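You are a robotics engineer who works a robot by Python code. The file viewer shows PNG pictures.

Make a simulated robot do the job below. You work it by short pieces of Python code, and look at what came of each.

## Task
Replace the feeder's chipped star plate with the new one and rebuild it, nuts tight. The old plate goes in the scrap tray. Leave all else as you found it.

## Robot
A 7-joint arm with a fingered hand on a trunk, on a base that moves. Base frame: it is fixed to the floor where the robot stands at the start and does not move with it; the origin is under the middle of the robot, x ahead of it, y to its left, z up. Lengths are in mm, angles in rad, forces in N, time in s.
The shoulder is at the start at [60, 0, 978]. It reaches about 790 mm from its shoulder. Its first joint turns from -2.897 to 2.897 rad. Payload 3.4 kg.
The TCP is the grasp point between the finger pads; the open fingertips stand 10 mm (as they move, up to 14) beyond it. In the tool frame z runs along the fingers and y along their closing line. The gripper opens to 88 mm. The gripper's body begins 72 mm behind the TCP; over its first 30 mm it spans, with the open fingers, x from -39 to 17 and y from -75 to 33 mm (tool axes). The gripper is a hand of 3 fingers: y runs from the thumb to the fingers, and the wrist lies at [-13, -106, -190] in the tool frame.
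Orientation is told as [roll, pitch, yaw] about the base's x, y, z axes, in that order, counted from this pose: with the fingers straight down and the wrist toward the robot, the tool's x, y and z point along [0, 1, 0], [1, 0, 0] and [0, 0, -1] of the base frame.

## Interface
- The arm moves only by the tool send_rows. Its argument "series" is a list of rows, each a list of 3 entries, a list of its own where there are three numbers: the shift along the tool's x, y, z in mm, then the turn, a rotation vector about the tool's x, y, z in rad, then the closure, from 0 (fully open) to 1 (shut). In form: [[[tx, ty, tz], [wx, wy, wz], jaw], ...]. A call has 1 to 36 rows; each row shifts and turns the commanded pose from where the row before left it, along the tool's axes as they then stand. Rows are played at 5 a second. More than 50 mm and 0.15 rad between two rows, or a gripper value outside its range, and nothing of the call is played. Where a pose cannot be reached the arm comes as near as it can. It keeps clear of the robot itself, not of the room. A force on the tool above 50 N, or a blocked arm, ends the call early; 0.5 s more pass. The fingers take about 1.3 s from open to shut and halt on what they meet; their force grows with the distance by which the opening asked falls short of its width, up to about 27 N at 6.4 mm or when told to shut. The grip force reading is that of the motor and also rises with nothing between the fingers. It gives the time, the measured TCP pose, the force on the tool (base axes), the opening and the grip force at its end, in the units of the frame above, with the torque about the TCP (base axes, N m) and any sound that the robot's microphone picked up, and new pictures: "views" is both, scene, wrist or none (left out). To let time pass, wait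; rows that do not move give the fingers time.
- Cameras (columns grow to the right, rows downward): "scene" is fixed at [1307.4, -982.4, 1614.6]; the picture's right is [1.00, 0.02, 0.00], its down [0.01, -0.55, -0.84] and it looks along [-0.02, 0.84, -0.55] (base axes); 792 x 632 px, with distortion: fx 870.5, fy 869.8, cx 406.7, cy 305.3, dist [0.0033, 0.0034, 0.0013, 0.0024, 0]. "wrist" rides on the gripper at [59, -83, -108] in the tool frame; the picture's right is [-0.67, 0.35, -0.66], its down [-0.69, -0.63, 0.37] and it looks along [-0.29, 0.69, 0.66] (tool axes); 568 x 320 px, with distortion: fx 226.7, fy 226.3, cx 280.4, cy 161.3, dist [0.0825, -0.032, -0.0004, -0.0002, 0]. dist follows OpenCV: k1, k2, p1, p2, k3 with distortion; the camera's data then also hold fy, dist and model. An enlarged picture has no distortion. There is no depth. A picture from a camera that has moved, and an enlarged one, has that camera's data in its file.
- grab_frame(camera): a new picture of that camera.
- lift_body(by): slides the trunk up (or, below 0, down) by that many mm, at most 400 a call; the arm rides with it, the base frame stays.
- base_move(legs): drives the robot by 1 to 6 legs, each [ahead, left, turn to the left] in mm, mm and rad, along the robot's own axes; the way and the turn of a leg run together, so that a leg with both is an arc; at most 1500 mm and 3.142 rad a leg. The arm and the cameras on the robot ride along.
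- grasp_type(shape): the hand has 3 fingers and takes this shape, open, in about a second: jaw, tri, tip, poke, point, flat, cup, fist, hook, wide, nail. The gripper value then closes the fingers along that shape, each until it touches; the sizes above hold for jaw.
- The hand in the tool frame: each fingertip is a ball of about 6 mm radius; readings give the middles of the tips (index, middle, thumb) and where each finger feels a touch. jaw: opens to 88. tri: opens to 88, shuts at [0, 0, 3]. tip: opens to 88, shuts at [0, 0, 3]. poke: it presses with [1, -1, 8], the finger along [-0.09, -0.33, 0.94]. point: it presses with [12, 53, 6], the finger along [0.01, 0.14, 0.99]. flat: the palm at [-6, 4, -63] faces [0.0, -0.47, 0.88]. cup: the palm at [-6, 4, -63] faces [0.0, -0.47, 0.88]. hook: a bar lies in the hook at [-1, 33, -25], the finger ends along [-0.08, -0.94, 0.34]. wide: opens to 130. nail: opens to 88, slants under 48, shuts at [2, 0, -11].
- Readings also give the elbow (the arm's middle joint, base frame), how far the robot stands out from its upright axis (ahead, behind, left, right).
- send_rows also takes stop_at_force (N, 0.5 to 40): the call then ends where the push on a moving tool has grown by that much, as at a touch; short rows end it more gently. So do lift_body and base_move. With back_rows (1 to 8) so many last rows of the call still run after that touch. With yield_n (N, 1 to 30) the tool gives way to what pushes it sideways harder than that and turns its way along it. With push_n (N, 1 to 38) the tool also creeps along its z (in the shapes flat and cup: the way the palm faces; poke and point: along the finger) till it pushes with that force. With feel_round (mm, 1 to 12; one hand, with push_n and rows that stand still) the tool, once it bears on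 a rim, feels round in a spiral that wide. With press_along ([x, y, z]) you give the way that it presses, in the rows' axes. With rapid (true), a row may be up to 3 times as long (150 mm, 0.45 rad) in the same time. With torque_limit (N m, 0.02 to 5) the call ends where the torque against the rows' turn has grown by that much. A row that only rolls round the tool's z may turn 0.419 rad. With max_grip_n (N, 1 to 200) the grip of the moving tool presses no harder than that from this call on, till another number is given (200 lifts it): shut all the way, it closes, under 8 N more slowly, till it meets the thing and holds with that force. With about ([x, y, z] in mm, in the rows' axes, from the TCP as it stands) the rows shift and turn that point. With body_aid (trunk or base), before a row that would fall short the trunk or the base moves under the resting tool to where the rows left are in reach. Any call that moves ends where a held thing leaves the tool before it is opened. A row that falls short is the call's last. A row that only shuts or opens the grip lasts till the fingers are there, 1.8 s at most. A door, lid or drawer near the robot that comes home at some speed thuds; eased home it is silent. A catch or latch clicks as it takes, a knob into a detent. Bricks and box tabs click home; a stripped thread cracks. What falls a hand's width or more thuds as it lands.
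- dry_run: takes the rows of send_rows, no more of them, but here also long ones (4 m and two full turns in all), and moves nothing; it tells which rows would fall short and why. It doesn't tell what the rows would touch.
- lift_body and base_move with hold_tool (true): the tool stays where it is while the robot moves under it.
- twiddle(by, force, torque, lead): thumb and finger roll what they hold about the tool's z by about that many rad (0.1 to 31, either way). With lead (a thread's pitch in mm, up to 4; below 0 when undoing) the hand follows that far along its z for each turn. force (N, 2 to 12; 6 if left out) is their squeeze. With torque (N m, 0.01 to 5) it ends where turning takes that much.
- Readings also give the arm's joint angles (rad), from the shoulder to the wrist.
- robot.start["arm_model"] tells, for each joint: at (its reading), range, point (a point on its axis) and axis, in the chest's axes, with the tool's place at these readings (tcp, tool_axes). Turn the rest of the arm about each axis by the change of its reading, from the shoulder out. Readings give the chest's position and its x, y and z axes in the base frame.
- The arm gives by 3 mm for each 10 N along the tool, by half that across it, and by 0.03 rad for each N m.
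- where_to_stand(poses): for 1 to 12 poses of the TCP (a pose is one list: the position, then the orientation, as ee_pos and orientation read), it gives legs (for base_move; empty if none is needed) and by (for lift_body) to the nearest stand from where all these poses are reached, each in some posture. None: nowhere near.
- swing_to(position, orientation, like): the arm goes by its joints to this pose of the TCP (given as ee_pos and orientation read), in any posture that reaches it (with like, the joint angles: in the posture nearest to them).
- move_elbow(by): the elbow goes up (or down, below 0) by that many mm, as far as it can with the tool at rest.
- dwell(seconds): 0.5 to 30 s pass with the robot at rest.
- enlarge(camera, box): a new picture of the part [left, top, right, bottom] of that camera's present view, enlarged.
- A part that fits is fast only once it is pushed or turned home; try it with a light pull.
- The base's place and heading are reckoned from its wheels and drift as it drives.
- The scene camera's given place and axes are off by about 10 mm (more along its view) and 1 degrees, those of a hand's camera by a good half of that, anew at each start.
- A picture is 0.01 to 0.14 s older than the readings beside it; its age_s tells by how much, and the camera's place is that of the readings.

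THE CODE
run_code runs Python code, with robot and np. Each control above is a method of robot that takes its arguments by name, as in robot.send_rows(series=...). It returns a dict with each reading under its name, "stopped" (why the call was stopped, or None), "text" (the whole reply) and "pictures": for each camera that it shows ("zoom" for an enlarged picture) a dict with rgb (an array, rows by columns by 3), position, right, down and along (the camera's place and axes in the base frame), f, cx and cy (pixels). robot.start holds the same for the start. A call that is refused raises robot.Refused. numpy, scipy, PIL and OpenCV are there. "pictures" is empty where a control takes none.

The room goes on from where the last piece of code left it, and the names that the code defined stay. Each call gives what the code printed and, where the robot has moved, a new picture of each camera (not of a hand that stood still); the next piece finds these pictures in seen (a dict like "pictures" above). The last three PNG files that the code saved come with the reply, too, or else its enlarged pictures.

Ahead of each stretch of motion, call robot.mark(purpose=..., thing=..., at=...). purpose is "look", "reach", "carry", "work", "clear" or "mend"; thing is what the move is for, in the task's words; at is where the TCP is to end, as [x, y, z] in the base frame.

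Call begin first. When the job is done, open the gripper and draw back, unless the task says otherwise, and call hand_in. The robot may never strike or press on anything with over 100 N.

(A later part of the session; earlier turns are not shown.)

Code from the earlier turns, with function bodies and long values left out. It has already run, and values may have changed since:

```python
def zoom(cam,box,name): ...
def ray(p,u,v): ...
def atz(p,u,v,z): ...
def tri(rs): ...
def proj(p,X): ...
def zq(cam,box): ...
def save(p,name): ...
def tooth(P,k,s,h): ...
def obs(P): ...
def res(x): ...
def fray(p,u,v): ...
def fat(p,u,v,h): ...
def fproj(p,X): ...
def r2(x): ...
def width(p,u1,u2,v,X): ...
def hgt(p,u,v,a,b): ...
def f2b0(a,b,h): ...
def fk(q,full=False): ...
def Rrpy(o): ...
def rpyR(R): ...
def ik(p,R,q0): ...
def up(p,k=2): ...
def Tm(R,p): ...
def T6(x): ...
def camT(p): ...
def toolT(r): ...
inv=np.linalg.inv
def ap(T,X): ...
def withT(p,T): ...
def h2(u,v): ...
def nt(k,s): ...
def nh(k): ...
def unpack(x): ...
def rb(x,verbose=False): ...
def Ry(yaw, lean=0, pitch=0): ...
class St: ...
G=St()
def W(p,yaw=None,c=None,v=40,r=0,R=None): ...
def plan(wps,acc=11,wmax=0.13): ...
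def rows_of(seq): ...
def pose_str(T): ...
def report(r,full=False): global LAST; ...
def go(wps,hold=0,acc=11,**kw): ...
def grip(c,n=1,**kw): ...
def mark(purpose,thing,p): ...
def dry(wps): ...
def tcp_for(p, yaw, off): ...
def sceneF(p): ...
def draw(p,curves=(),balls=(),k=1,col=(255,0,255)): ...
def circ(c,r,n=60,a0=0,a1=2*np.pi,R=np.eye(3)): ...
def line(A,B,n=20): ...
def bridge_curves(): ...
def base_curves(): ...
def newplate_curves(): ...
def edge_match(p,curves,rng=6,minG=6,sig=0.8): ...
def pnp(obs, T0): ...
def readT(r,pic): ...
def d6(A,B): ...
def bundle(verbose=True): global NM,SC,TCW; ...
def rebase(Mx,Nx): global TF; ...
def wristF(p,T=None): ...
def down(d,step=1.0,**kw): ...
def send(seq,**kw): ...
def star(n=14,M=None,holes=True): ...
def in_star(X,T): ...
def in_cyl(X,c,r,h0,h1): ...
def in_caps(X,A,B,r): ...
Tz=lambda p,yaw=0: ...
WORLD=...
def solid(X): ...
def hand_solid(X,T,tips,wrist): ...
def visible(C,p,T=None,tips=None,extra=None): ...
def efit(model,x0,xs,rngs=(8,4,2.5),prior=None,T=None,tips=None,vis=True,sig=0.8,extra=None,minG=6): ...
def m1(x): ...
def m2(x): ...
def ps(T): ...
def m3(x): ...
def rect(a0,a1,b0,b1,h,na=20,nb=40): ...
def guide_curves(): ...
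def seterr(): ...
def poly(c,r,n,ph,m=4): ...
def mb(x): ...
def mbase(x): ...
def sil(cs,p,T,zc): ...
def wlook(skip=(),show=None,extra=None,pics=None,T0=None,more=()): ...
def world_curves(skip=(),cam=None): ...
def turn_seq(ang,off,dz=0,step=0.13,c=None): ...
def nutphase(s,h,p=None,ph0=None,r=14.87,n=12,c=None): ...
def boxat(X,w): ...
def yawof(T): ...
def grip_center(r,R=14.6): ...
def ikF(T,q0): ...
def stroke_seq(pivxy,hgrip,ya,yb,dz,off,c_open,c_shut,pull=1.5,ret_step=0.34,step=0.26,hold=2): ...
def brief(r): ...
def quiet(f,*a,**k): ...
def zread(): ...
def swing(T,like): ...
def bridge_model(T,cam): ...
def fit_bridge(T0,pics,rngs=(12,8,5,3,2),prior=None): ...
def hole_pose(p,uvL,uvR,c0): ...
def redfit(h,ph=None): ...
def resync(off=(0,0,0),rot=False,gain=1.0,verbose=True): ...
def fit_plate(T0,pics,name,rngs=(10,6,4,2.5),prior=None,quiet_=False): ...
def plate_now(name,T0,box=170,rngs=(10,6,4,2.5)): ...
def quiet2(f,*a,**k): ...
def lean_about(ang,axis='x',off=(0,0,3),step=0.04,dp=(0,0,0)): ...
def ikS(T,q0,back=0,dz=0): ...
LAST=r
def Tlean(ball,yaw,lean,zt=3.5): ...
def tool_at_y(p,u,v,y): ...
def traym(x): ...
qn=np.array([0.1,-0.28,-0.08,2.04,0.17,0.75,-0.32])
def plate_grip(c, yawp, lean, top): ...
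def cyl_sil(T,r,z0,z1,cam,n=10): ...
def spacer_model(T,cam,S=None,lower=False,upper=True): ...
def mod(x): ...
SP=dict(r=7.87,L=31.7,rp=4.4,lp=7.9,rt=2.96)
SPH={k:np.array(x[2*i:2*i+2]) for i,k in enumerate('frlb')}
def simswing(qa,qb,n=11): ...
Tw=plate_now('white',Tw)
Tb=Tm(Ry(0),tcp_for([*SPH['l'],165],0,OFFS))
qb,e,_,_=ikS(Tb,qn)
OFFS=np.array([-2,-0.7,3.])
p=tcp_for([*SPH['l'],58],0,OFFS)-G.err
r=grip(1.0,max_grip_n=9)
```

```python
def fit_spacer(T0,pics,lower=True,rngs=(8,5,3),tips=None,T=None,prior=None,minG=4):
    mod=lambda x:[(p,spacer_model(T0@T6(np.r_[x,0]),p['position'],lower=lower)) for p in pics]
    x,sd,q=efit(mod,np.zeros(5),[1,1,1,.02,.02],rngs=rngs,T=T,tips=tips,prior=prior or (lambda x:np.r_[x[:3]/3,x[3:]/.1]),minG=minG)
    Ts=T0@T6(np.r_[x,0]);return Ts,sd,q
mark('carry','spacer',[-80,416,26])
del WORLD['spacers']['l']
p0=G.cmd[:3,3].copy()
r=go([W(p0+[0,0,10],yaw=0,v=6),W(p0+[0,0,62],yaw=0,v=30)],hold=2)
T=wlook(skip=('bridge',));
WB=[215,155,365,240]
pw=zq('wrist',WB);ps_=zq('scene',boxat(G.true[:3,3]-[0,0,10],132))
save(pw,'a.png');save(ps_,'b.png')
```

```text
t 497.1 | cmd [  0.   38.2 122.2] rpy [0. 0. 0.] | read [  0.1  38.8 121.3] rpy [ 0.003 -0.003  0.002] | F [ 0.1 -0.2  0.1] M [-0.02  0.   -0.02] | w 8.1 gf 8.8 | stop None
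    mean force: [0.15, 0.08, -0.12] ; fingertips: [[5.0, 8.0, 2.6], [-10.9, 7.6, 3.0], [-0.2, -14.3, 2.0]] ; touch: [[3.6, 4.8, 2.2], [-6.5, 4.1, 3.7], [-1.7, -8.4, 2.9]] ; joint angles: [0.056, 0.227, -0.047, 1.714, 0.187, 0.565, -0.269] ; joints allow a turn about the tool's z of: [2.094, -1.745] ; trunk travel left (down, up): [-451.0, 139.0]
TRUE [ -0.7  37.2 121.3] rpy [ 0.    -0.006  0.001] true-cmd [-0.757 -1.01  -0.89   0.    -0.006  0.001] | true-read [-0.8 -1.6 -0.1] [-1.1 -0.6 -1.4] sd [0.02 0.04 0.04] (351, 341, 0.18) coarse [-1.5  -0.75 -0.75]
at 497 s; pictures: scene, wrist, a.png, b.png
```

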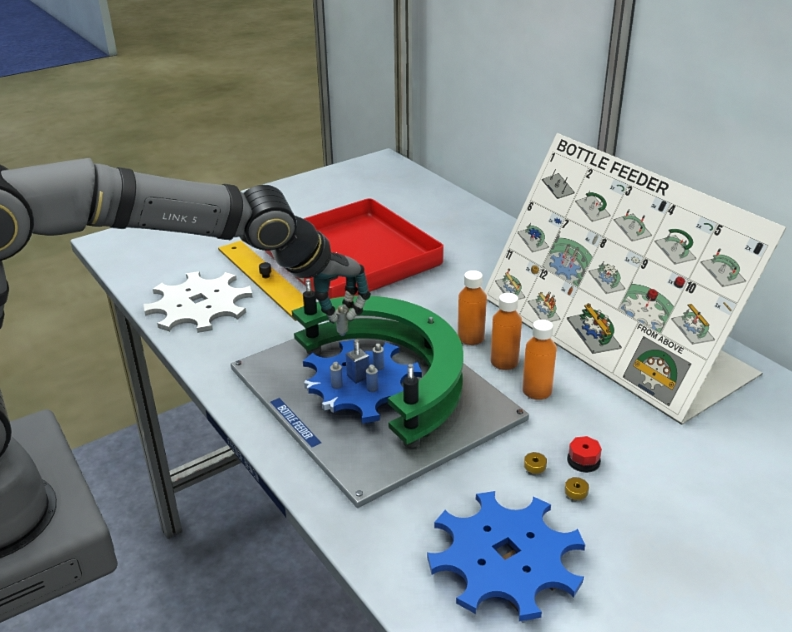

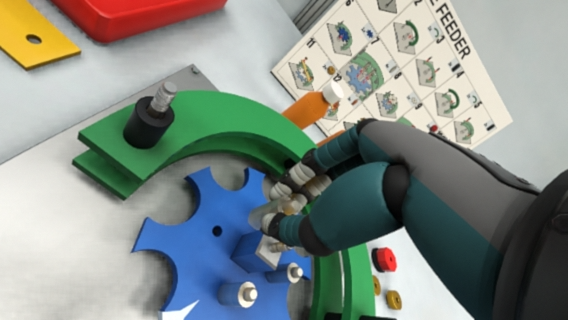

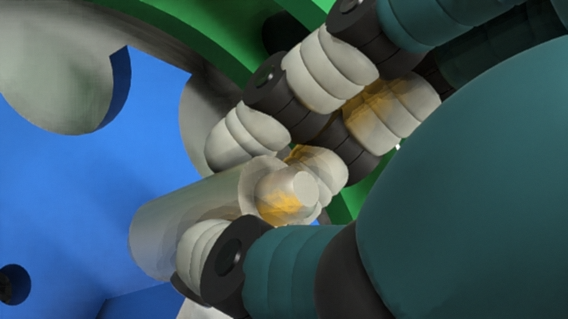

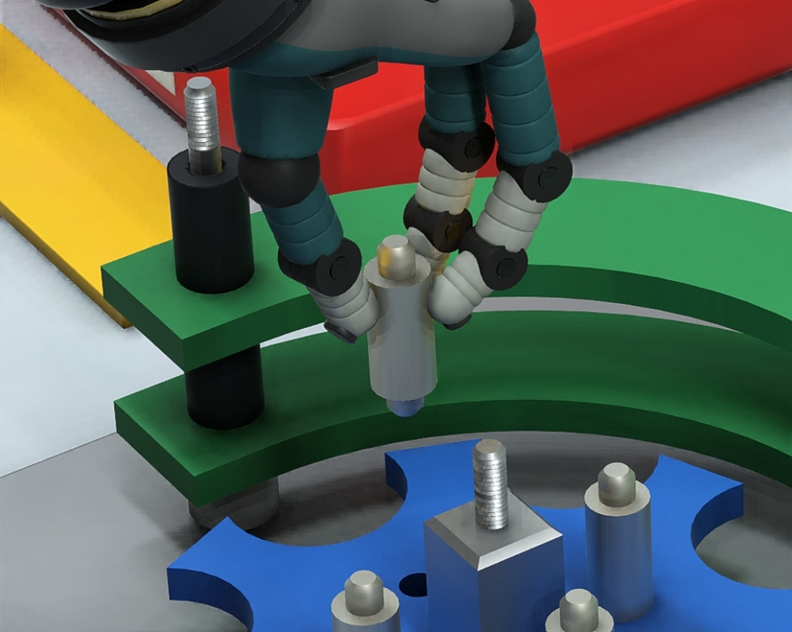

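```python
def tips_solid(X,T,tips):
    Y=ap(inv(T),X);tips=np.array(tips,float);m=np.zeros(Y.shape[:-1],bool)
    for i in range(3):
        s=1 if i<2 else -1
        j=tips[i]+[0,s*11,-15];k=j+[0,s*10,-25]
        m|=in_caps(Y,tips[i],j,6.8)|in_caps(Y,j,k,9.5)
    return m
def vis_sp(C,p,T,tips):
    o=np.array(p['position']);d=o-C;d/=np.linalg.norm(d,axis=1)[:,None]
    X=C[:,None]+d[:,None]*np.arange(1.5,70,1.5)[None,:,None]
    return ~(tips_solid(X,T,tips)|solid(X)).any(1)
def fit_sp(T0,pics,T,tips,lower=True,rngs=(10,6,4,2.5),ps=(3,.1),minG=3):
    # visibility fixed from the first guess; hidden points are left out of the curves
    masks=[[vis_sp(c,p,T,tips) for c in spacer_model(T0,p['position'],lower=lower and i==0)] for i,p in enumerate(pics)]
    def mod(x):
        out=[]
        for i,(p,ms) in enumerate(zip(pics,masks)):
            cs=spacer_model(T0@T6(np.r_[x,0]),p['position'],lower=lower and i==0);cc=[]
            for c,m in zip(cs,ms):
                idx=np.where(m)[0]
                for run in np.split(idx,np.where(np.diff(idx)>1)[0]+1):
                    if len(run)>=3: cc.append(c[run])
            if cc: out.append((p,cc))
        return out
    x,sd,q=efit(mod,np.zeros(5),[1,1,1,.02,.02],rngs=rngs,vis=False,prior=lambda x:np.r_[x[:3]/ps[0],x[3:]/ps[1]],minG=minG)
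    G.spm=mod(x);return T0@T6(np.r_[x,0]),sd,q
def show_sp(name):
    ims=[]
    for p,cs in G.spm:
        im=draw(p,cs,k=2);uv=proj(p,np.concatenate(cs)).mean(0)*2
        u0=int(np.clip(uv[0]-280,0,im.shape[1]-560));v0=int(np.clip(uv[1]-280,0,im.shape[0]-560));ims.append(im[v0:v0+560,u0:u0+560])
    save(np.hstack(ims),name)
def sp_in_hand(X0=None,T=None,show=None,**kw):
    T=G.true if T is None else T
    pw=zq('wrist',WB);ps_=zq('scene',boxat(T[:3,3]-[0,0,10],132))
    T0=T@X0 if X0 is not None else Tz(ap(T,[-1.7,-2.3,27]))
    pics=[sceneF(ps_),wristF(pw,T)]
    Ts,sd,q=fit_sp(T0,pics,T,LAST['fingertips'],**kw);Ts,sd,q=fit_sp(Ts,pics,T,LAST['fingertips'],**{**kw,'rngs':(4,2.5)})
    X=inv(T)@Ts;print('spacer foot',Ts[:3,3].round(1),'axis',Ts[:3,2].round(3),'| in hand',X[:3,3].round(1),X[:3,2].round(3),'tip',ap(X,[0,0,-7.9]).round(1),sd.round(2),q)
    if show: show_sp(show)
    return X
XS=sp_in_hand(show='a.png')
```

```text
spacer foot [-1.5 34.9 95. ] axis [0.004 0.011 1.   ] | in hand [-2.3 -0.9 26.3] [ 0.011  0.01  -1.   ] tip [-2.4 -1.  34.2] [0.03 0.03 0.02 0.   0.  ] (131, 128, 0.2)
at 497 s; pictures: a.png
```

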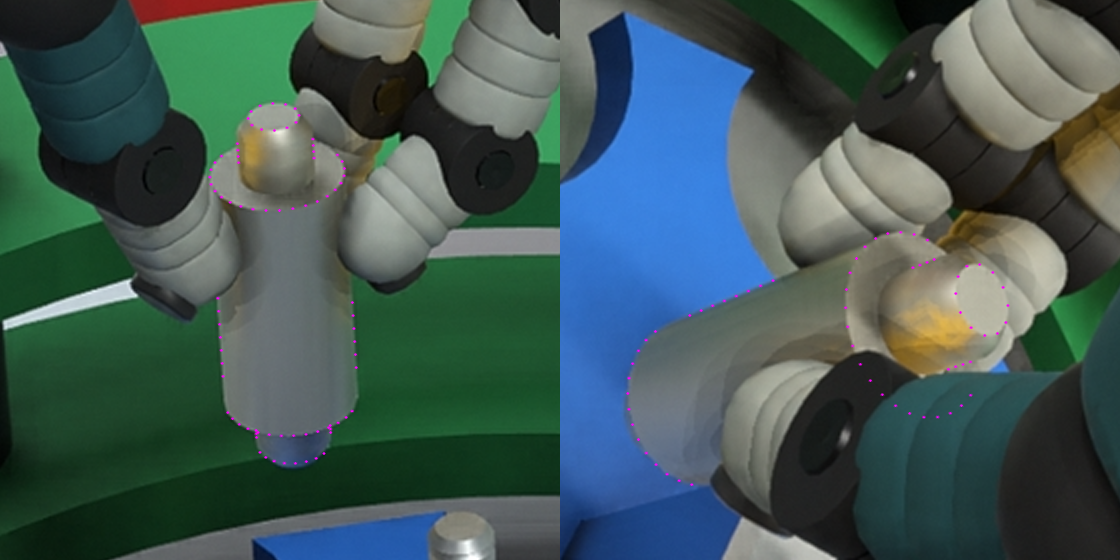

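```python
HOL={'f':[-35.6,0,0],'r':[0,-35.6,0],'l':[0,35.6,0],'b':[35.6,0,0]}
q0=np.array(LAST['joint angles'])
for yaw in (0.3,0,-0.3,-0.8,-1.3):
    for k in 'lrf':
        p=ap(WORLD['plates']['white'],HOL[k])+[0,0,27]
        q,e,el,wr=ikS(Tm(Ry(yaw),p),q0);print(yaw,k,q.round(2),round(e,1),el.round(),wr.round())
```

```text
0.3 l [-1.1   0.51 -0.38  1.67 -0.23  0.41  0.66] 0.0 [-407.  210.  358.] [-181.  372.  218.]
0.3 r [-0.94  0.37 -0.34  1.87 -0.23  0.31  0.52] 0.0 [-409.  171.  378.] [-175.  301.  218.]
0.3 f [-1.09  0.34 -0.36  1.92 -0.45  0.34  0.82] 0.0 [-427.  176.  382.] [-213.  334.  218.]
0 l [-1.22  0.58 -0.48  1.59 -0.37  0.59  1.09] 0.0 [-416.  231.  347.] [-189.  403.  218.]
0 r [-1.13  0.43 -0.48  1.82 -0.46  0.47  1.06] 0.0 [-418.  194.  371.] [-183.  332.  218.]
0 f [-1.06  0.38 -0.24  1.85 -0.71  0.57  1.35] 0.0 [-421.  184.  377.] [-222.  365.  218.]
-0.3 l [-1.23  0.67 -0.47  1.45 -0.41  0.83  1.39] 0.0 [-412.  248.  331.] [-188.  435.  218.]
-0.3 r [-1.11  0.49 -0.41  1.71 -0.56  0.7   1.42] 0.0 [-411.  207.  361.] [-182.  364.  218.]
-0.3 f [-1.11  0.46 -0.26  1.73 -0.68  0.8   1.59] 0.0 [-418.  204.  365.] [-221.  396.  218.]
-0.8 l [-1.2   0.89 -0.49  1.09 -0.28  1.27  1.71] 0.0 [-391.  277.  286.] [-166.  483.  218.]
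-0.8 r [-1.16  0.69 -0.49  1.44 -0.39  1.09  1.72] 0.0 [-399.  244.  329.] [-160.  412.  218.]
-0.8 f [-1.23  0.67 -0.42  1.45 -0.43  1.16  1.83] 0.0 [-413.  248.  332.] [-199.  444.  218.]
-1.3 l [-0.96  1.33 -0.46  0.24 -0.13  1.91  2.01] 0.3 [-326.  279.  179.] [-124.  514.  218.]
-1.3 r [-1.09  0.92 -0.53  1.06 -0.18  1.5   1.99] 0.0 [-368.  267.  281.] [-118.  443.  218.]
-1.3 f [-1.18  0.9  -0.5   1.08 -0.18  1.54  2.08] 0.0 [-386.  276.  285.] [-156.  476.  218.]
at 497 s; pictures: none, as the robot has not moved
```

```python
def tip_cmd(P_,yaw,X): return tcp_for(P_,yaw,ap(X,[0,0,-SP['lp']]))
def white_look(X=None,show=None):
    """hand and white plate, the plate's height held to the table"""
    T=quiet2(wlook,skip=('bridge','white'))
    Tw=WORLD['plates']['white'];A=zq('scene',boxat(Tw[:3,3],170));G.A=A
    Tw=fit_plate(Tw,[sceneF(A)],'white',rngs=(6,4,2.5),prior=lambda x:np.r_[x[:2]/5,(Tw[2,3]+x[2]-HW)/.001,x[3:5]/.0001,x[5]/.05]);WORLD['plates']['white']=Tw
    T0=G.true.copy();cs=[ap(Tw,c) for c in star(16)]
    mod=lambda x:[(wristF(p,T0@T6(x)),cs) for p in G.wp]
    ex=(lambda Y:in_cyl(ap(inv(T0@X),Y),[0,0],9,-8,40)) if X is not None else None
    keep=WORLD['plates'].pop('white')
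    try: x,sd,q=efit(mod,np.zeros(6),[1,1,1,.005,.005,.005],rngs=(12,8,5,3,2.5),prior=lambda x:np.r_[x[:3]/3.,x[3:]/.002],T=T0,tips=LAST['fingertips'],extra=ex)
    finally: WORLD['plates']['white']=keep
    G.true=T0@T6(x);print('hand by plate',pose_str(G.true),'true-cmd',d6(G.true,G.cmd).round(3),'shift',(G.true[:3,3]-T0[:3,3]).round(1),q)
    if show:
        ims=[draw(wristF(p,G.true),[c]) for p,c in zip(G.wp,G.fitpts)];hh=min(i.shape[0] for i in ims);ims=[i[:hh] for i in ims]
        save(np.vstack([np.hstack([ims[0],ims[2]]),np.hstack([ims[1],ims[3]])]),show)
HW=0.0
hole=ap(WORLD['plates']['white'],HOL['l'])
mark('carry','spacer',tip_cmd([*hole[:2],-7.9],0,XS))
pa=tip_cmd([*hole[:2],9],0,XS)
r=go([W([-80,110,130],yaw=0,r=60),W([pa[0],pa[1]-20,100],yaw=0,r=60),W(pa,yaw=0,v=30)],acc=9)
white_look(XS,show='b.png');seterr()
XS=sp_in_hand(XS,show='a.png')
print('tip',ap(G.true@XS,[0,0,-7.9]).round(1),'hole',ap(WORLD['plates']['white'],HOL['l']).round(1))
```

```text
t 501.5 | cmd [-82.2 418.   43.2] rpy [0. 0. 0.] | read [-82.1 416.4  42.8] rpy [ 0.003 -0.003  0.002] | F [-0.7 -0.1 -0.8] M [-0.01 -0.03  0.  ] | w 8.2 gf 9.1 | stop None
    fingertips: [[5.0, 8.0, 2.6], [-10.9, 7.6, 3.0], [-0.6, -12.9, 3.3]] ; touch: [[3.1, 5.6, 2.9], [-7.3, 4.1, 2.5], [-1.1, -9.2, 2.0]] ; joint angles: [-0.639, 0.531, 0.276, 1.571, -0.902, 0.777, 1.381] ; joints allow a turn about the tool's z of: [1.222, -2.269] ; trunk travel left (down, up): [-451.0, 139.0]
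white [-79.8 381.5  -0. ] rpy [-0.     0.001  0.08 ] [0.021 0.025 0.001 0.    0.    0.   ] (234, 234, 0.14)
hand by plate [-86.9 414.6  38.1] rpy [ 0.    -0.007  0.003] true-cmd [-4.712 -3.372 -5.124  0.    -0.007  0.003] shift [-1.5 -1.1 -1.4] (16, 12, 0.17)
spacer foot [-87.9 412.6  12.5] axis [0.002 0.007 1.   ] | in hand [-2.  -1.2 25.6] [ 0.008  0.008 -1.   ] tip [-2.1 -1.2 33.5] [0.05 0.04 0.04 0.   0.  ] (81, 69, 0.36)
tip [-87.9 412.5   4.6] hole [-82.6 416.9  -0. ]
at 502 s; pictures: scene, wrist, b.png, a.png
```

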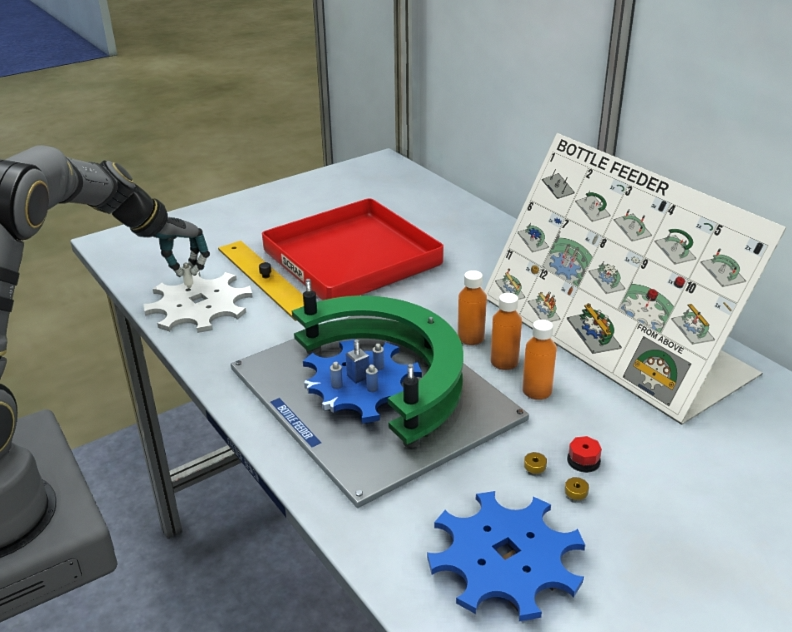

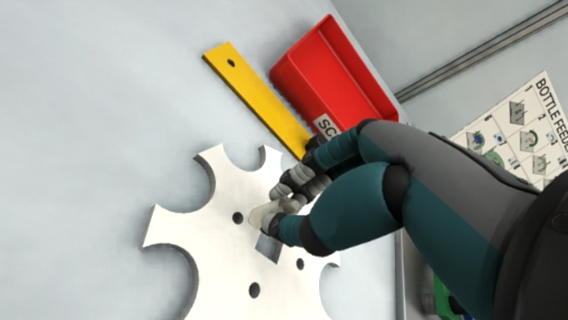

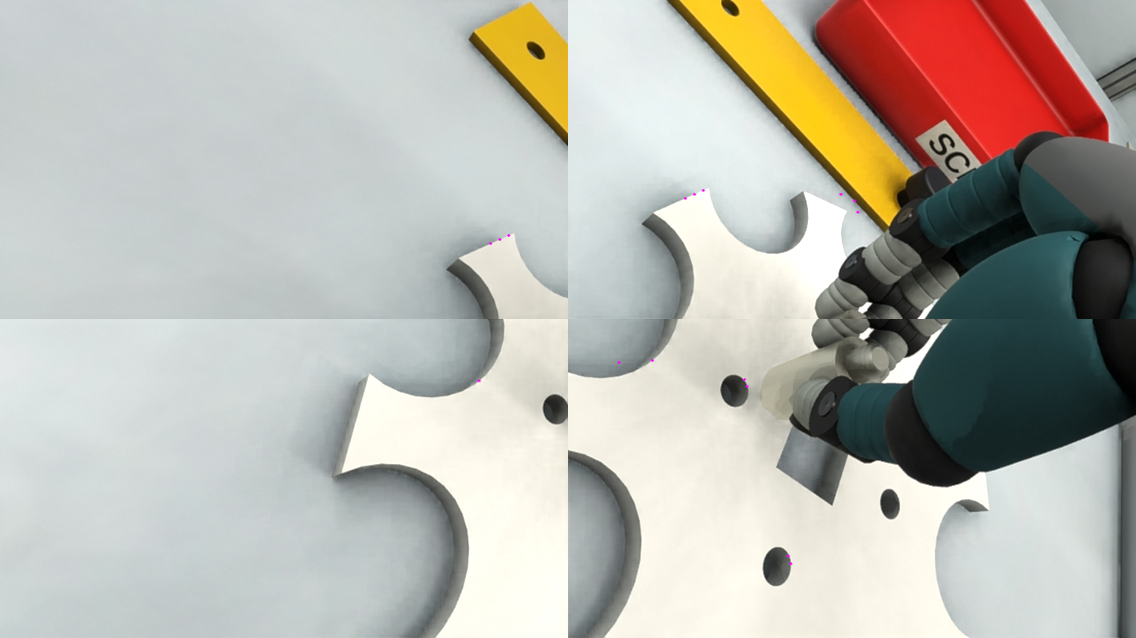

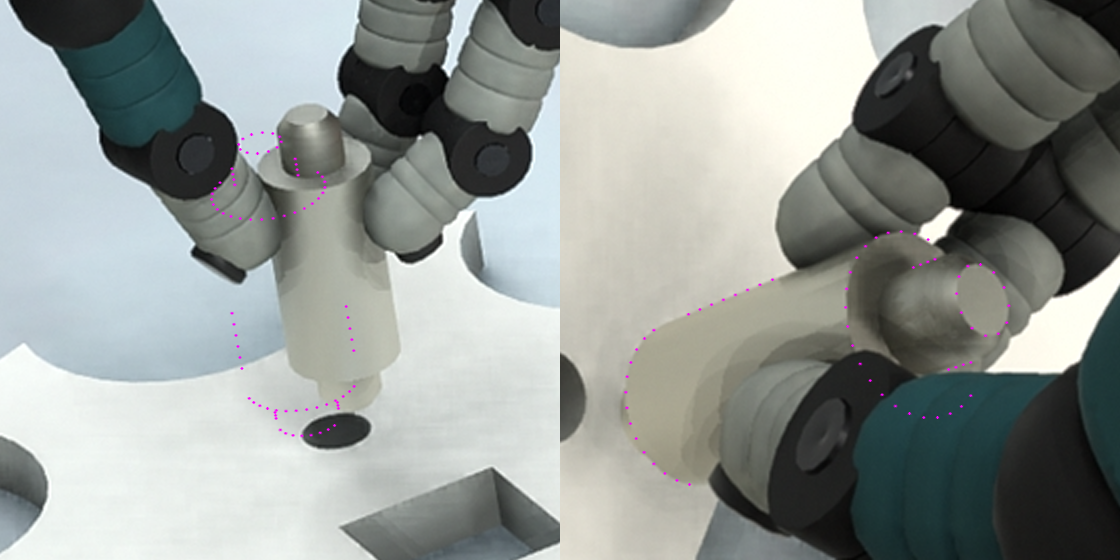

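```python
def white_look(X=None,show=None,refit=True):
    """hand and white plate, the plate's height held to the table"""
    Tw=WORLD['plates']['white']
    if refit:
        G.true=G.cmd.copy();A=zq('scene',boxat(Tw[:3,3],170));G.A=A
        Tw=fit_plate(Tw,[sceneF(A)],'white',rngs=(6,4,2.5),prior=lambda x:np.r_[x[:2]/5,(Tw[2,3]+x[2]-HW)/.001,x[3:5]/.0001,x[5]/.05]);WORLD['plates']['white']=Tw
    ex=(lambda Y:in_cyl(ap(inv(G.cmd@X),Y),[0,0],10,-8,40)) if X is not None else None
    wlook(skip=('bridge',),extra=ex,show=show)
G.err=np.zeros(3)
white_look(XS,show='b.png');seterr()
XS=sp_in_hand(XS,show='a.png')
print('tip',ap(G.true@XS,[0,0,-7.9]).round(1),'hole',ap(WORLD['plates']['white'],HOL['l']).round(1))
```

```text
white [-79.8 381.5   0. ] rpy [-0.     0.001  0.08 ] [0.021 0.025 0.001 0.    0.    0.   ] (236, 236, 0.13)
TRUE [-81.1 411.9  42.5] rpy [-0.    -0.006  0.002] true-cmd [ 1.045 -6.081 -0.645 -0.    -0.006  0.002] | true-read [ 1.  -4.5 -0.3] [ 0.8 -4.6 -0.4] sd [0.04 0.04 0.07] (109, 109, 0.1) coarse [-0.75 -3.    3.  ]
spacer foot [-81.9 409.7  16.4] axis [0.009 0.003 1.   ] | in hand [-2.2 -0.9 26.1] [ 0.003  0.015 -1.   ] tip [-2.2 -1.1 34. ] [0.03 0.03 0.02 0.   0.  ] (124, 117, 0.17)
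tip [-82.  409.7   8.5] hole [-82.6 416.9  -0. ]
at 502 s; pictures: b.png, a.png
```

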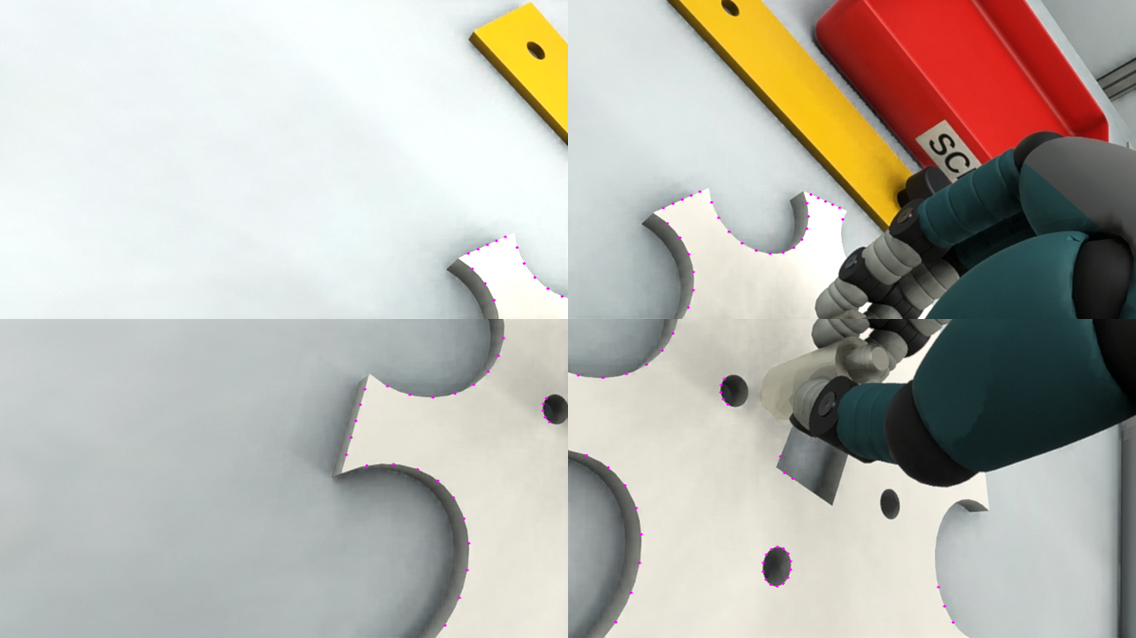

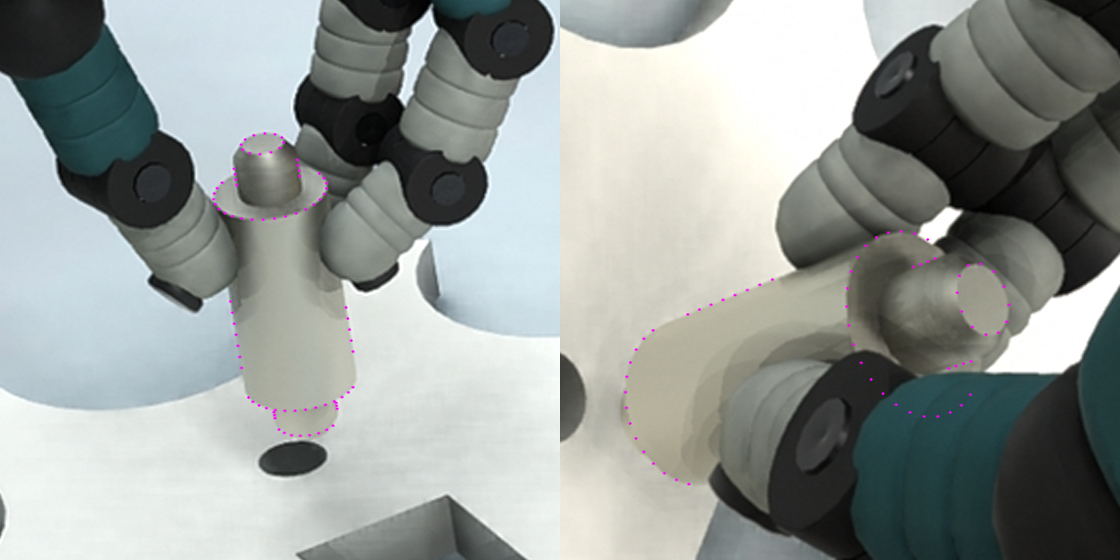

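```python
def tip_now(X): return ap(G.true@X,[0,0,-SP['lp']])
hole=ap(WORLD['plates']['white'],HOL['l'])
d=hole+[0,0,2.5]-tip_now(XS)
r=go([W(G.cmd[:3,3]+d,yaw=0,v=6)],hold=1)
white_look(XS,refit=False);seterr()
XS=sp_in_hand(XS,show='a.png')
print('tip-hole',(tip_now(XS)-hole).round(2))
```

```text
t 502.5 | cmd [-82.8 425.2  37.2] rpy [0. 0. 0.] | read [-81.1 424.7  36.2] rpy [ 0.003 -0.003 -0.   ] | F [0.3 1.  0.4] M [-0.    0.01  0.03] | w 8.2 gf 8.5 | stop None
    fingertips: [[5.0, 8.0, 2.6], [-10.9, 7.6, 3.0], [-0.6, -12.9, 3.3]] ; touch: [[3.4, 5.1, 2.5], [-7.6, 4.1, 3.2], [-0.1, -8.8, 2.2]] ; joint angles: [-0.66, 0.562, 0.272, 1.543, -0.913, 0.785, 1.398] ; joints allow a turn about the tool's z of: [1.047, -2.269] ; trunk travel left (down, up): [-451.0, 139.0]
TRUE [-81.4 420.1  36.2] rpy [-0.001 -0.006  0.001] true-cmd [ 1.354 -5.128 -0.973 -0.001 -0.006  0.001] | true-read [-0.3 -4.6 -0.1] [ 0.8 -4.3 -1.8] sd [0.04 0.04 0.07] (95, 95, 0.15) coarse [ 0.    0.   -0.75]
spacer foot [-82.3 417.9  10.1] axis [0.009 0.004 1.   ] | in hand [-2.2 -1.  26.1] [ 0.003  0.015 -1.   ] tip [-2.2 -1.1 34. ] [0.03 0.03 0.02 0.   0.  ] (125, 118, 0.19)
tip-hole [0.26 0.94 2.21]
at 502 s; pictures: scene, wrist, a.png
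```

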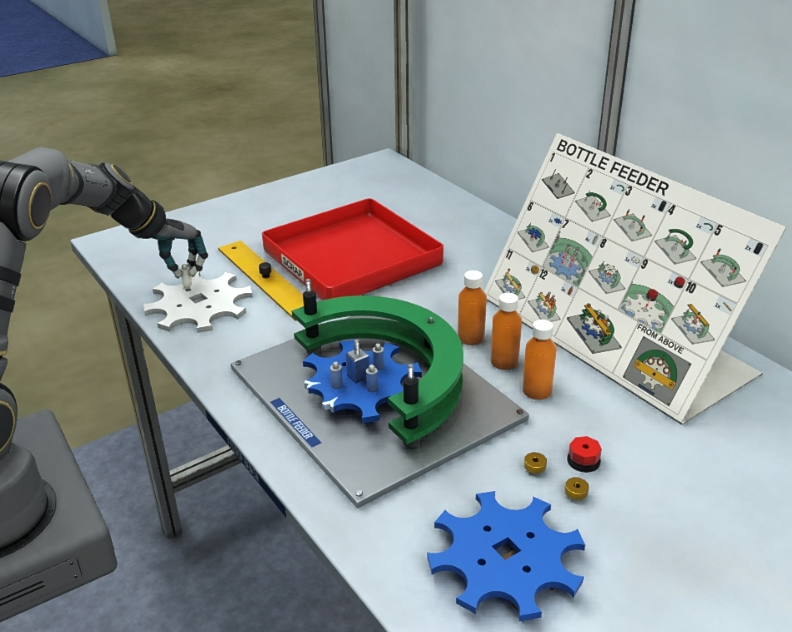

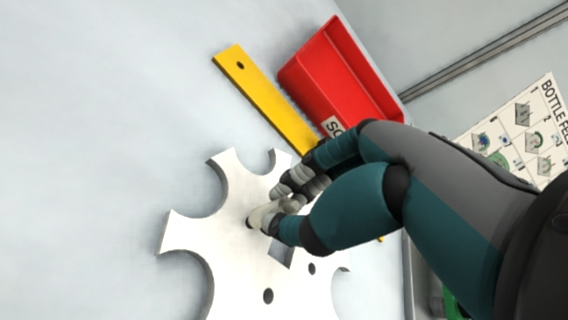

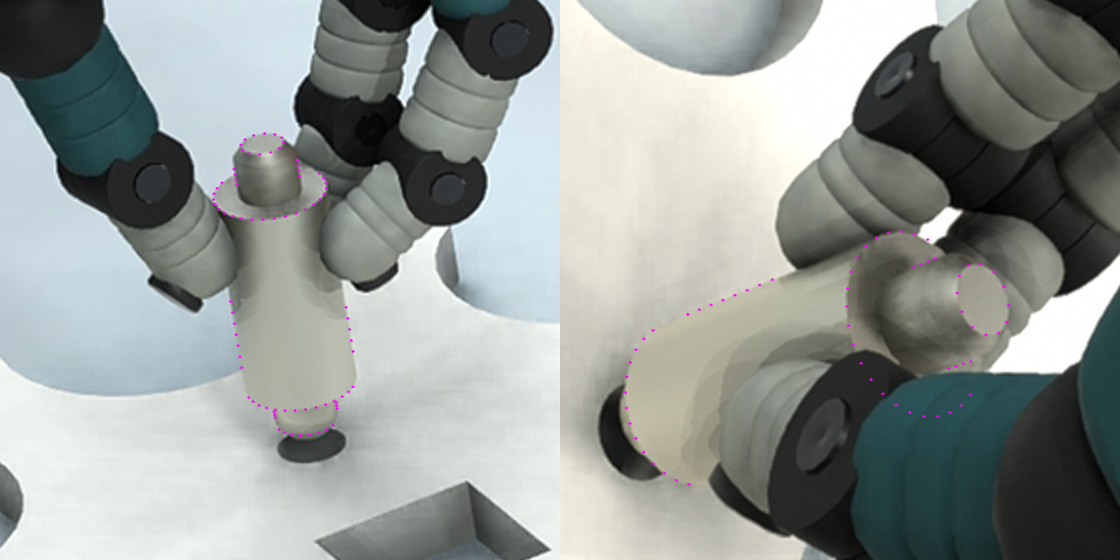

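```python
def insert_sp(hole,X,gain=0.8,extra=0.8,step=1.5):
    d=hole-tip_now(X);T=G.cmd.copy();tot=-d[2]+SP['lp']+extra;n=int(np.ceil(tot/step));seq=[]
    for i in range(1,n+1):
        Tn=T.copy();Tn[:2,3]+=gain*d[:2];Tn[2,3]-=tot*i/n;seq.append((Tn,G.c))
    return send(seq,stop_at_force=2.0)
r=insert_sp(hole,XS)
white_look(XS,refit=False)
XS2=sp_in_hand(XS,show='a.png',lower=False)
print('foot-hole',((G.true@XS2)[:3,3]-hole).round(2))
```

```text
t 504.4 | cmd [-83.  424.5  26.2] rpy [0. 0. 0.] | read [-82.4 423.3  26.7] rpy [ 0.003 -0.003 -0.   ] | F [ 0.  -0.3  0. ] M [-0.03  0.03 -0.03] | w 8.2 gf 9.4 | stop None
    fingertips: [[4.8, 7.3, 2.7], [-10.9, 7.6, 3.0], [-0.6, -12.9, 3.3]] ; touch: [[2.2, 4.9, 2.6], [-7.3, 5.2, 2.5], [-0.9, -9.3, 2.6]] ; joint angles: [-0.667, 0.574, 0.26, 1.557, -0.93, 0.764, 1.424] ; joints allow a turn about the tool's z of: [1.047, -2.269] ; trunk travel left (down, up): [-451.0, 139.0]
TRUE [-81.6 419.2  26.6] rpy [-0.001 -0.006  0.001] true-cmd [ 1.421 -5.272  0.34  -0.001 -0.006  0.001] | true-read [ 0.8 -4.1 -0.2] [ 1.1 -3.2 -0.1] sd [0.03 0.04 0.07] (92, 92, 0.13) coarse [0.   0.   0.75]
spacer foot [-82.4 417.    0.4] axis [0.012 0.005 1.   ] | in hand [-2.2 -1.  26.1] [ 0.004  0.018 -1.   ] tip [-2.2 -1.1 34. ] [0.05 0.04 0.03 0.   0.  ] (102, 94, 0.39)
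foot-hole [0.2  0.02 0.44]
at 504 s; pictures: scene, wrist, a.png
```

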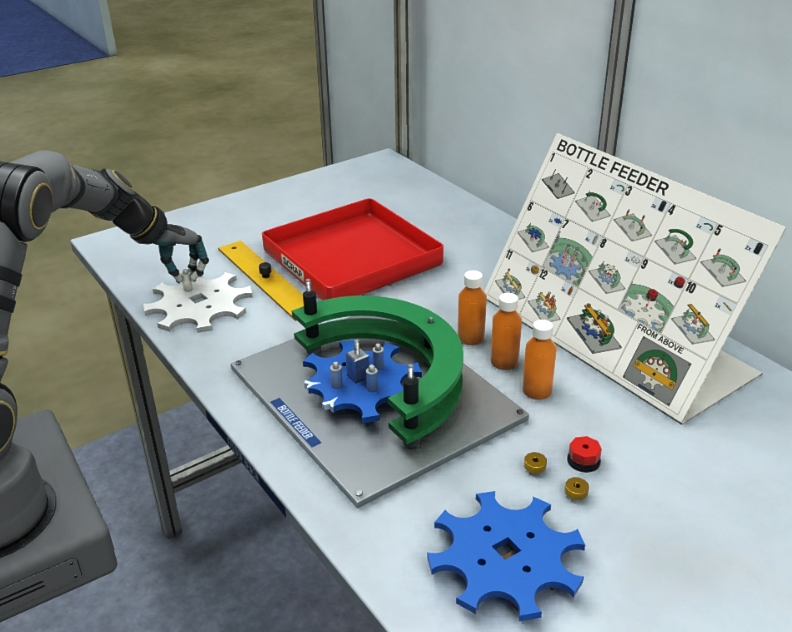

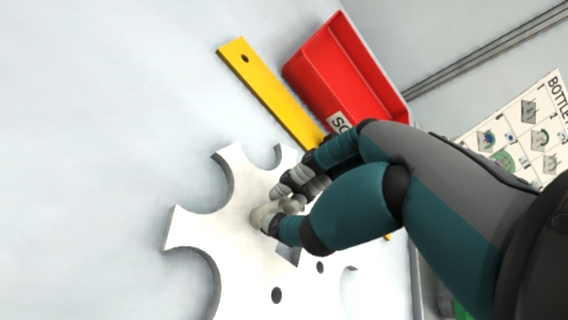

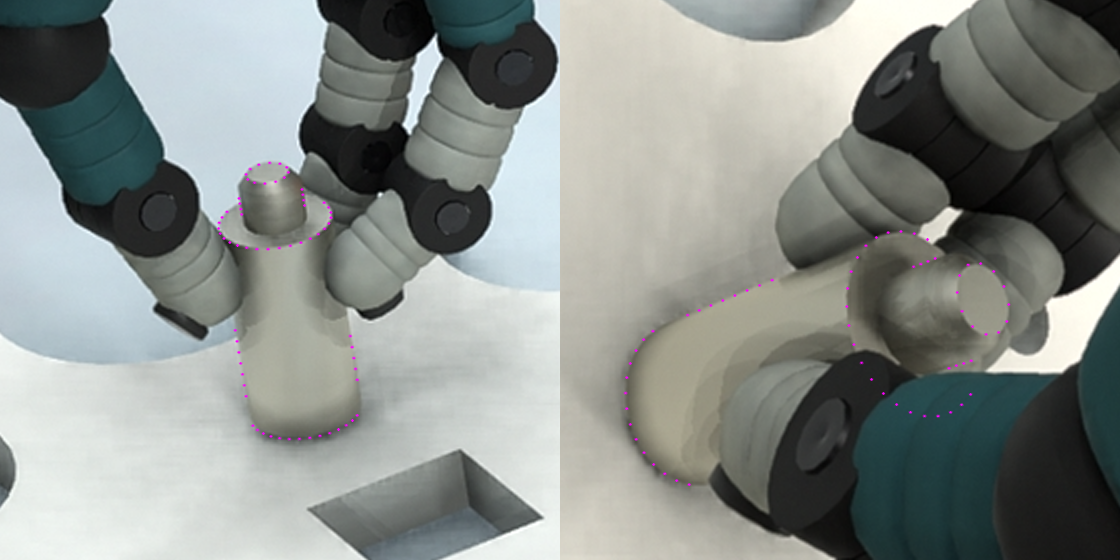

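```python
SPUT={'l':G.cmd.copy()};ERRW=G.true[:3,3]-G.cmd[:3,3]
WORLD['spacers']['wl']=hole.copy()
mark('clear','spacer',G.cmd[:3,3]+[0,0,45])
r=grip(0.62)
p0=G.cmd[:3,3].copy()
mark('reach','spacer',[*SPH['r'],61])
OFFS=np.array([-2.2,-1.1,3.])
ERRF=np.array([0.5,0.0,0.0])
pa=tcp_for([*SPH['r'],84],0,OFFS)-ERRF
r=go([W(p0+[0,0,75],yaw=0,r=40,v=30),W([-80,110,125],yaw=0,r=60),W([pa[0],pa[1],125],yaw=0,r=28),W(pa,yaw=0,v=25)],acc=9)
G.err=ERRF.copy()
T=wlook(skip=('bridge',));seterr()
```

```text
t 505.9 | cmd [-83.  424.5  26.2] rpy [0. 0. 0.] | read [-82.5 423.4  26.8] rpy [ 0.003 -0.003  0.002] | F [-0.3  0.1 -0.3] M [-0.    0.01 -0.03] | w 32.8 gf 0.0 | stop None
    mean force: [-0.12, 0.07, -0.02] ; fingertips: [[5.2, 22.1, 3.6], [-9.5, 22.9, 3.3], [-0.9, -24.5, 1.7]] ; joint angles: [-0.667, 0.572, 0.26, 1.557, -0.93, 0.764, 1.424] ; joints allow a turn about the tool's z of: [1.047, -2.269] ; trunk travel left (down, up): [-451.0, 139.0]
t 510.6 | cmd [  0.9 -33.4  87. ] rpy [0. 0. 0.] | read [  3. -32.  86.] rpy [ 0.003 -0.003 -0.   ] | F [ 0.1 -0.2  0.5] M [-0.01 -0.02  0.02] | w 33.2 gf 0.0 | stop None
    fingertips: [[5.2, 22.1, 3.6], [-9.9, 22.9, 2.8], [-0.9, -24.5, 1.7]] ; joint angles: [0.19, 0.333, -0.094, 1.691, 0.443, 0.538, -0.63] ; joints allow a turn about the tool's z of: [2.269, -1.571] ; trunk travel left (down, up): [-451.0, 139.0]
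TRUE [  0.4 -33.5  86.6] rpy [ 0.001 -0.004 -0.003] true-cmd [-0.525 -0.115 -0.435  0.001 -0.004 -0.003] | true-read [-2.6 -1.5  0.5] [-2.   0.8 -0. ] sd [0.04 0.03 0.04] (215, 212, 0.18) coarse [-2.25  0.    0.  ]
at 511 s; pictures: scene, wrist, 584_zoom.png, 585_zoom.png, 586_zoom.png
```

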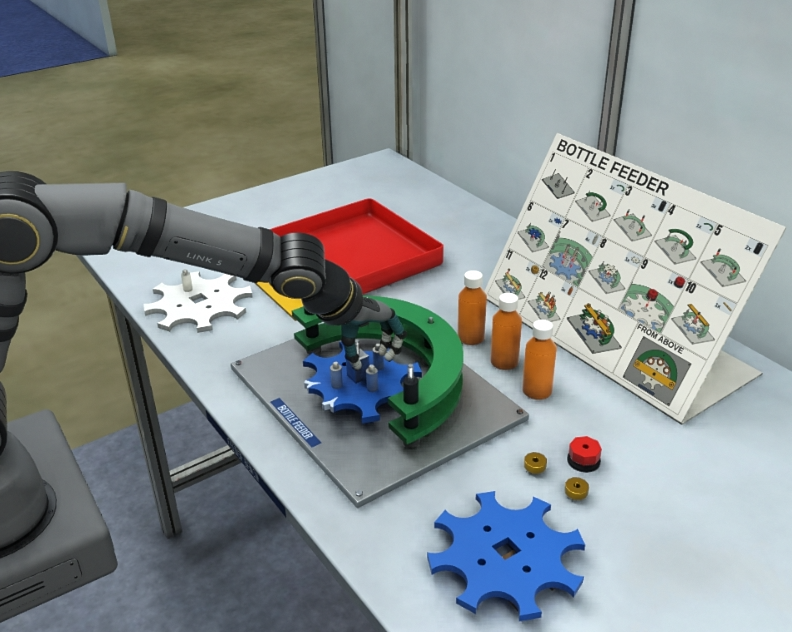

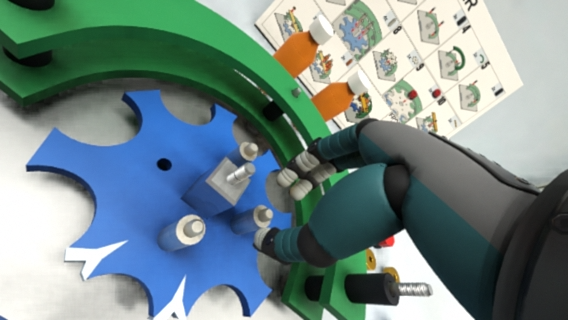

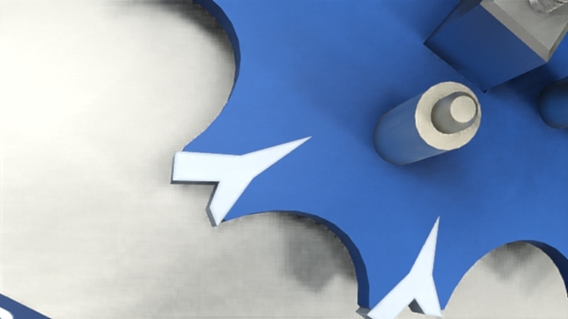

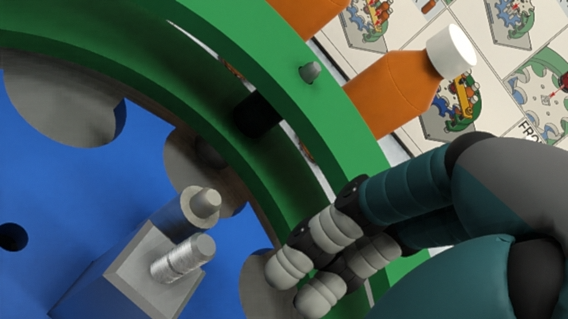

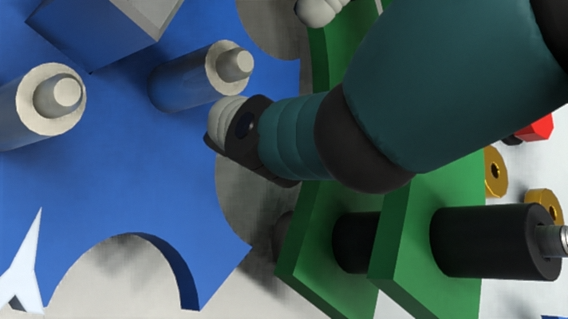

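```python
def pick_sp(xy,h0,yaw):
    p=tcp_for([*xy,h0+23.6],yaw,OFFS)-G.err
    go([W(p,yaw=yaw,v=16)])
    r=grip(1.0,max_grip_n=9)
    return len(r.get('touch',[]))>=3 and 6<r['gripper_width']<12
print(LAST.keys())
ok=pick_sp(SPH['r'],34.1,0);print(ok)
if ok:
    del WORLD['spacers']['r']
    hole=ap(WORLD['plates']['white'],HOL['r'])
    mark('carry','spacer',tip_cmd([*hole[:2],-7.9],0,XS))
    p0=G.cmd[:3,3].copy();pa=tip_cmd([*hole[:2],6],0,XS)-ERRW
    r=go([W(p0+[0,0,10],yaw=0,v=6),W(p0+[0,0,66],yaw=0,v=30,r=20),W([-75,-20,128],yaw=0,r=45),W([-85,150,122],yaw=0,r=60),W([pa[0],pa[1]-8,90],yaw=0,r=50),W(pa,yaw=0,v=25)],acc=9,hold=1)
    G.err=ERRW.copy();white_look(XS);seterr()
    XS=sp_in_hand(XS,show='a.png')
    hole=ap(WORLD['plates']['white'],HOL['r']);print('tip-hole',(tip_now(XS)-hole).round(2))
```

```text
dict_keys(['stopped', 'text', 'time', 'ee_pos', 'orientation', 'ft_force', 'moment', 'gripper_width', 'gripper_force', 'shape', 'fingertips', 'joint angles', 'elbow', "joints allow a turn about the tool's z of", 'trunk travel left (down, up)', 'robot x, y, heading', 'stands out', 'chest position', 'chest axes', 'pictures'])
t 511.7 | cmd [  1.9 -33.3  61.1] rpy [0. 0. 0.] | read [  1.7 -34.   60. ] rpy [ 0.004 -0.003 -0.   ] | F [-0.6  0.1  1.1] M [-0.01 -0.   -0.02] | w 33.2 gf 0.0 | stop None
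    fingertips: [[5.2, 22.1, 3.6], [-9.9, 22.9, 2.8], [-0.9, -24.5, 1.7]] ; joint angles: [0.218, 0.37, -0.063, 1.728, 0.49, 0.468, -0.689] ; joints allow a turn about the tool's z of: [2.269, -1.571] ; trunk travel left (down, up): [-451.0, 139.0]
t 513.3 | cmd [  1.9 -33.3  61.1] rpy [0. 0. 0.] | read [  1.8 -33.9  60.3] rpy [ 0.004 -0.003  0.002] | F [ 0.2 -0.1  0.1] M [-0.01 -0.01  0.  ] | w 8.0 gf 6.4 | stop None
    mean force: [0.07, 0.11, 0.19] ; fingertips: [[5.3, 7.6, 3.4], [-8.9, 7.4, 2.8], [0.0, -15.0, 2.8]] ; touch: [[2.3, 4.1, 2.5], [-6.6, 3.9, 3.0], [-0.1, -10.2, 3.1]] ; joint angles: [0.218, 0.37, -0.065, 1.728, 0.489, 0.469, -0.689] ; joints allow a turn about the tool's z of: [2.269, -1.571] ; trunk travel left (down, up): [-451.0, 139.0]
True
t 518.0 | cmd [-77.3 353.4  39.6] rpy [0. 0. 0.] | read [-76.5 354.9  36.9] rpy [ 0.003 -0.003  0.002] | F [ 0.8  0.1 -0.9] M [-0.01 -0.03 -0.03] | w 6.3 gf 6.3 | stop None
    fingertips: [[6.1, 7.0, 3.4], [-9.8, 7.9, 3.7], [0.3, -14.1, 2.4]] ; touch: [[3.5, 4.5, 3.4], [-7.4, 4.0, 4.2], [-0.3, -10.5, 2.4]] ; joint angles: [-0.429, 0.412, 0.365, 1.778, -0.963, 0.663, 1.377] ; joints allow a turn about the tool's z of: [1.571, -2.618] ; trunk travel left (down, up): [-451.0, 139.0]
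white [-79.8 381.4   0. ] rpy [0.    0.001 0.08 ] [0.024 0.028 0.001 0.    0.    0.   ] (189, 189, 0.15)
TRUE [-76.  350.1  37.5] rpy [ 0.    -0.005  0.002] true-cmd [ 1.283 -3.298 -2.089  0.    -0.005  0.002] | true-read [ 0.5 -4.8  0.6] [ 0.8 -3.5  0.4] sd [0.02 0.02 0.04] (231, 231, 0.14) coarse [-0.75  0.75  0.  ]
spacer foot [-77.3 347.7  10.8] axis [0.012 0.031 0.999] | in hand [-2.4 -1.5 26.8] [ 0.032  0.016 -0.999] tip [-2.7 -1.6 34.7] [0.03 0.03 0.02 0.   0.  ] (118, 114, 0.14)
tip-hole [-0.48  1.5   2.87]
at 518 s; pictures: scene, wrist, a.png
```

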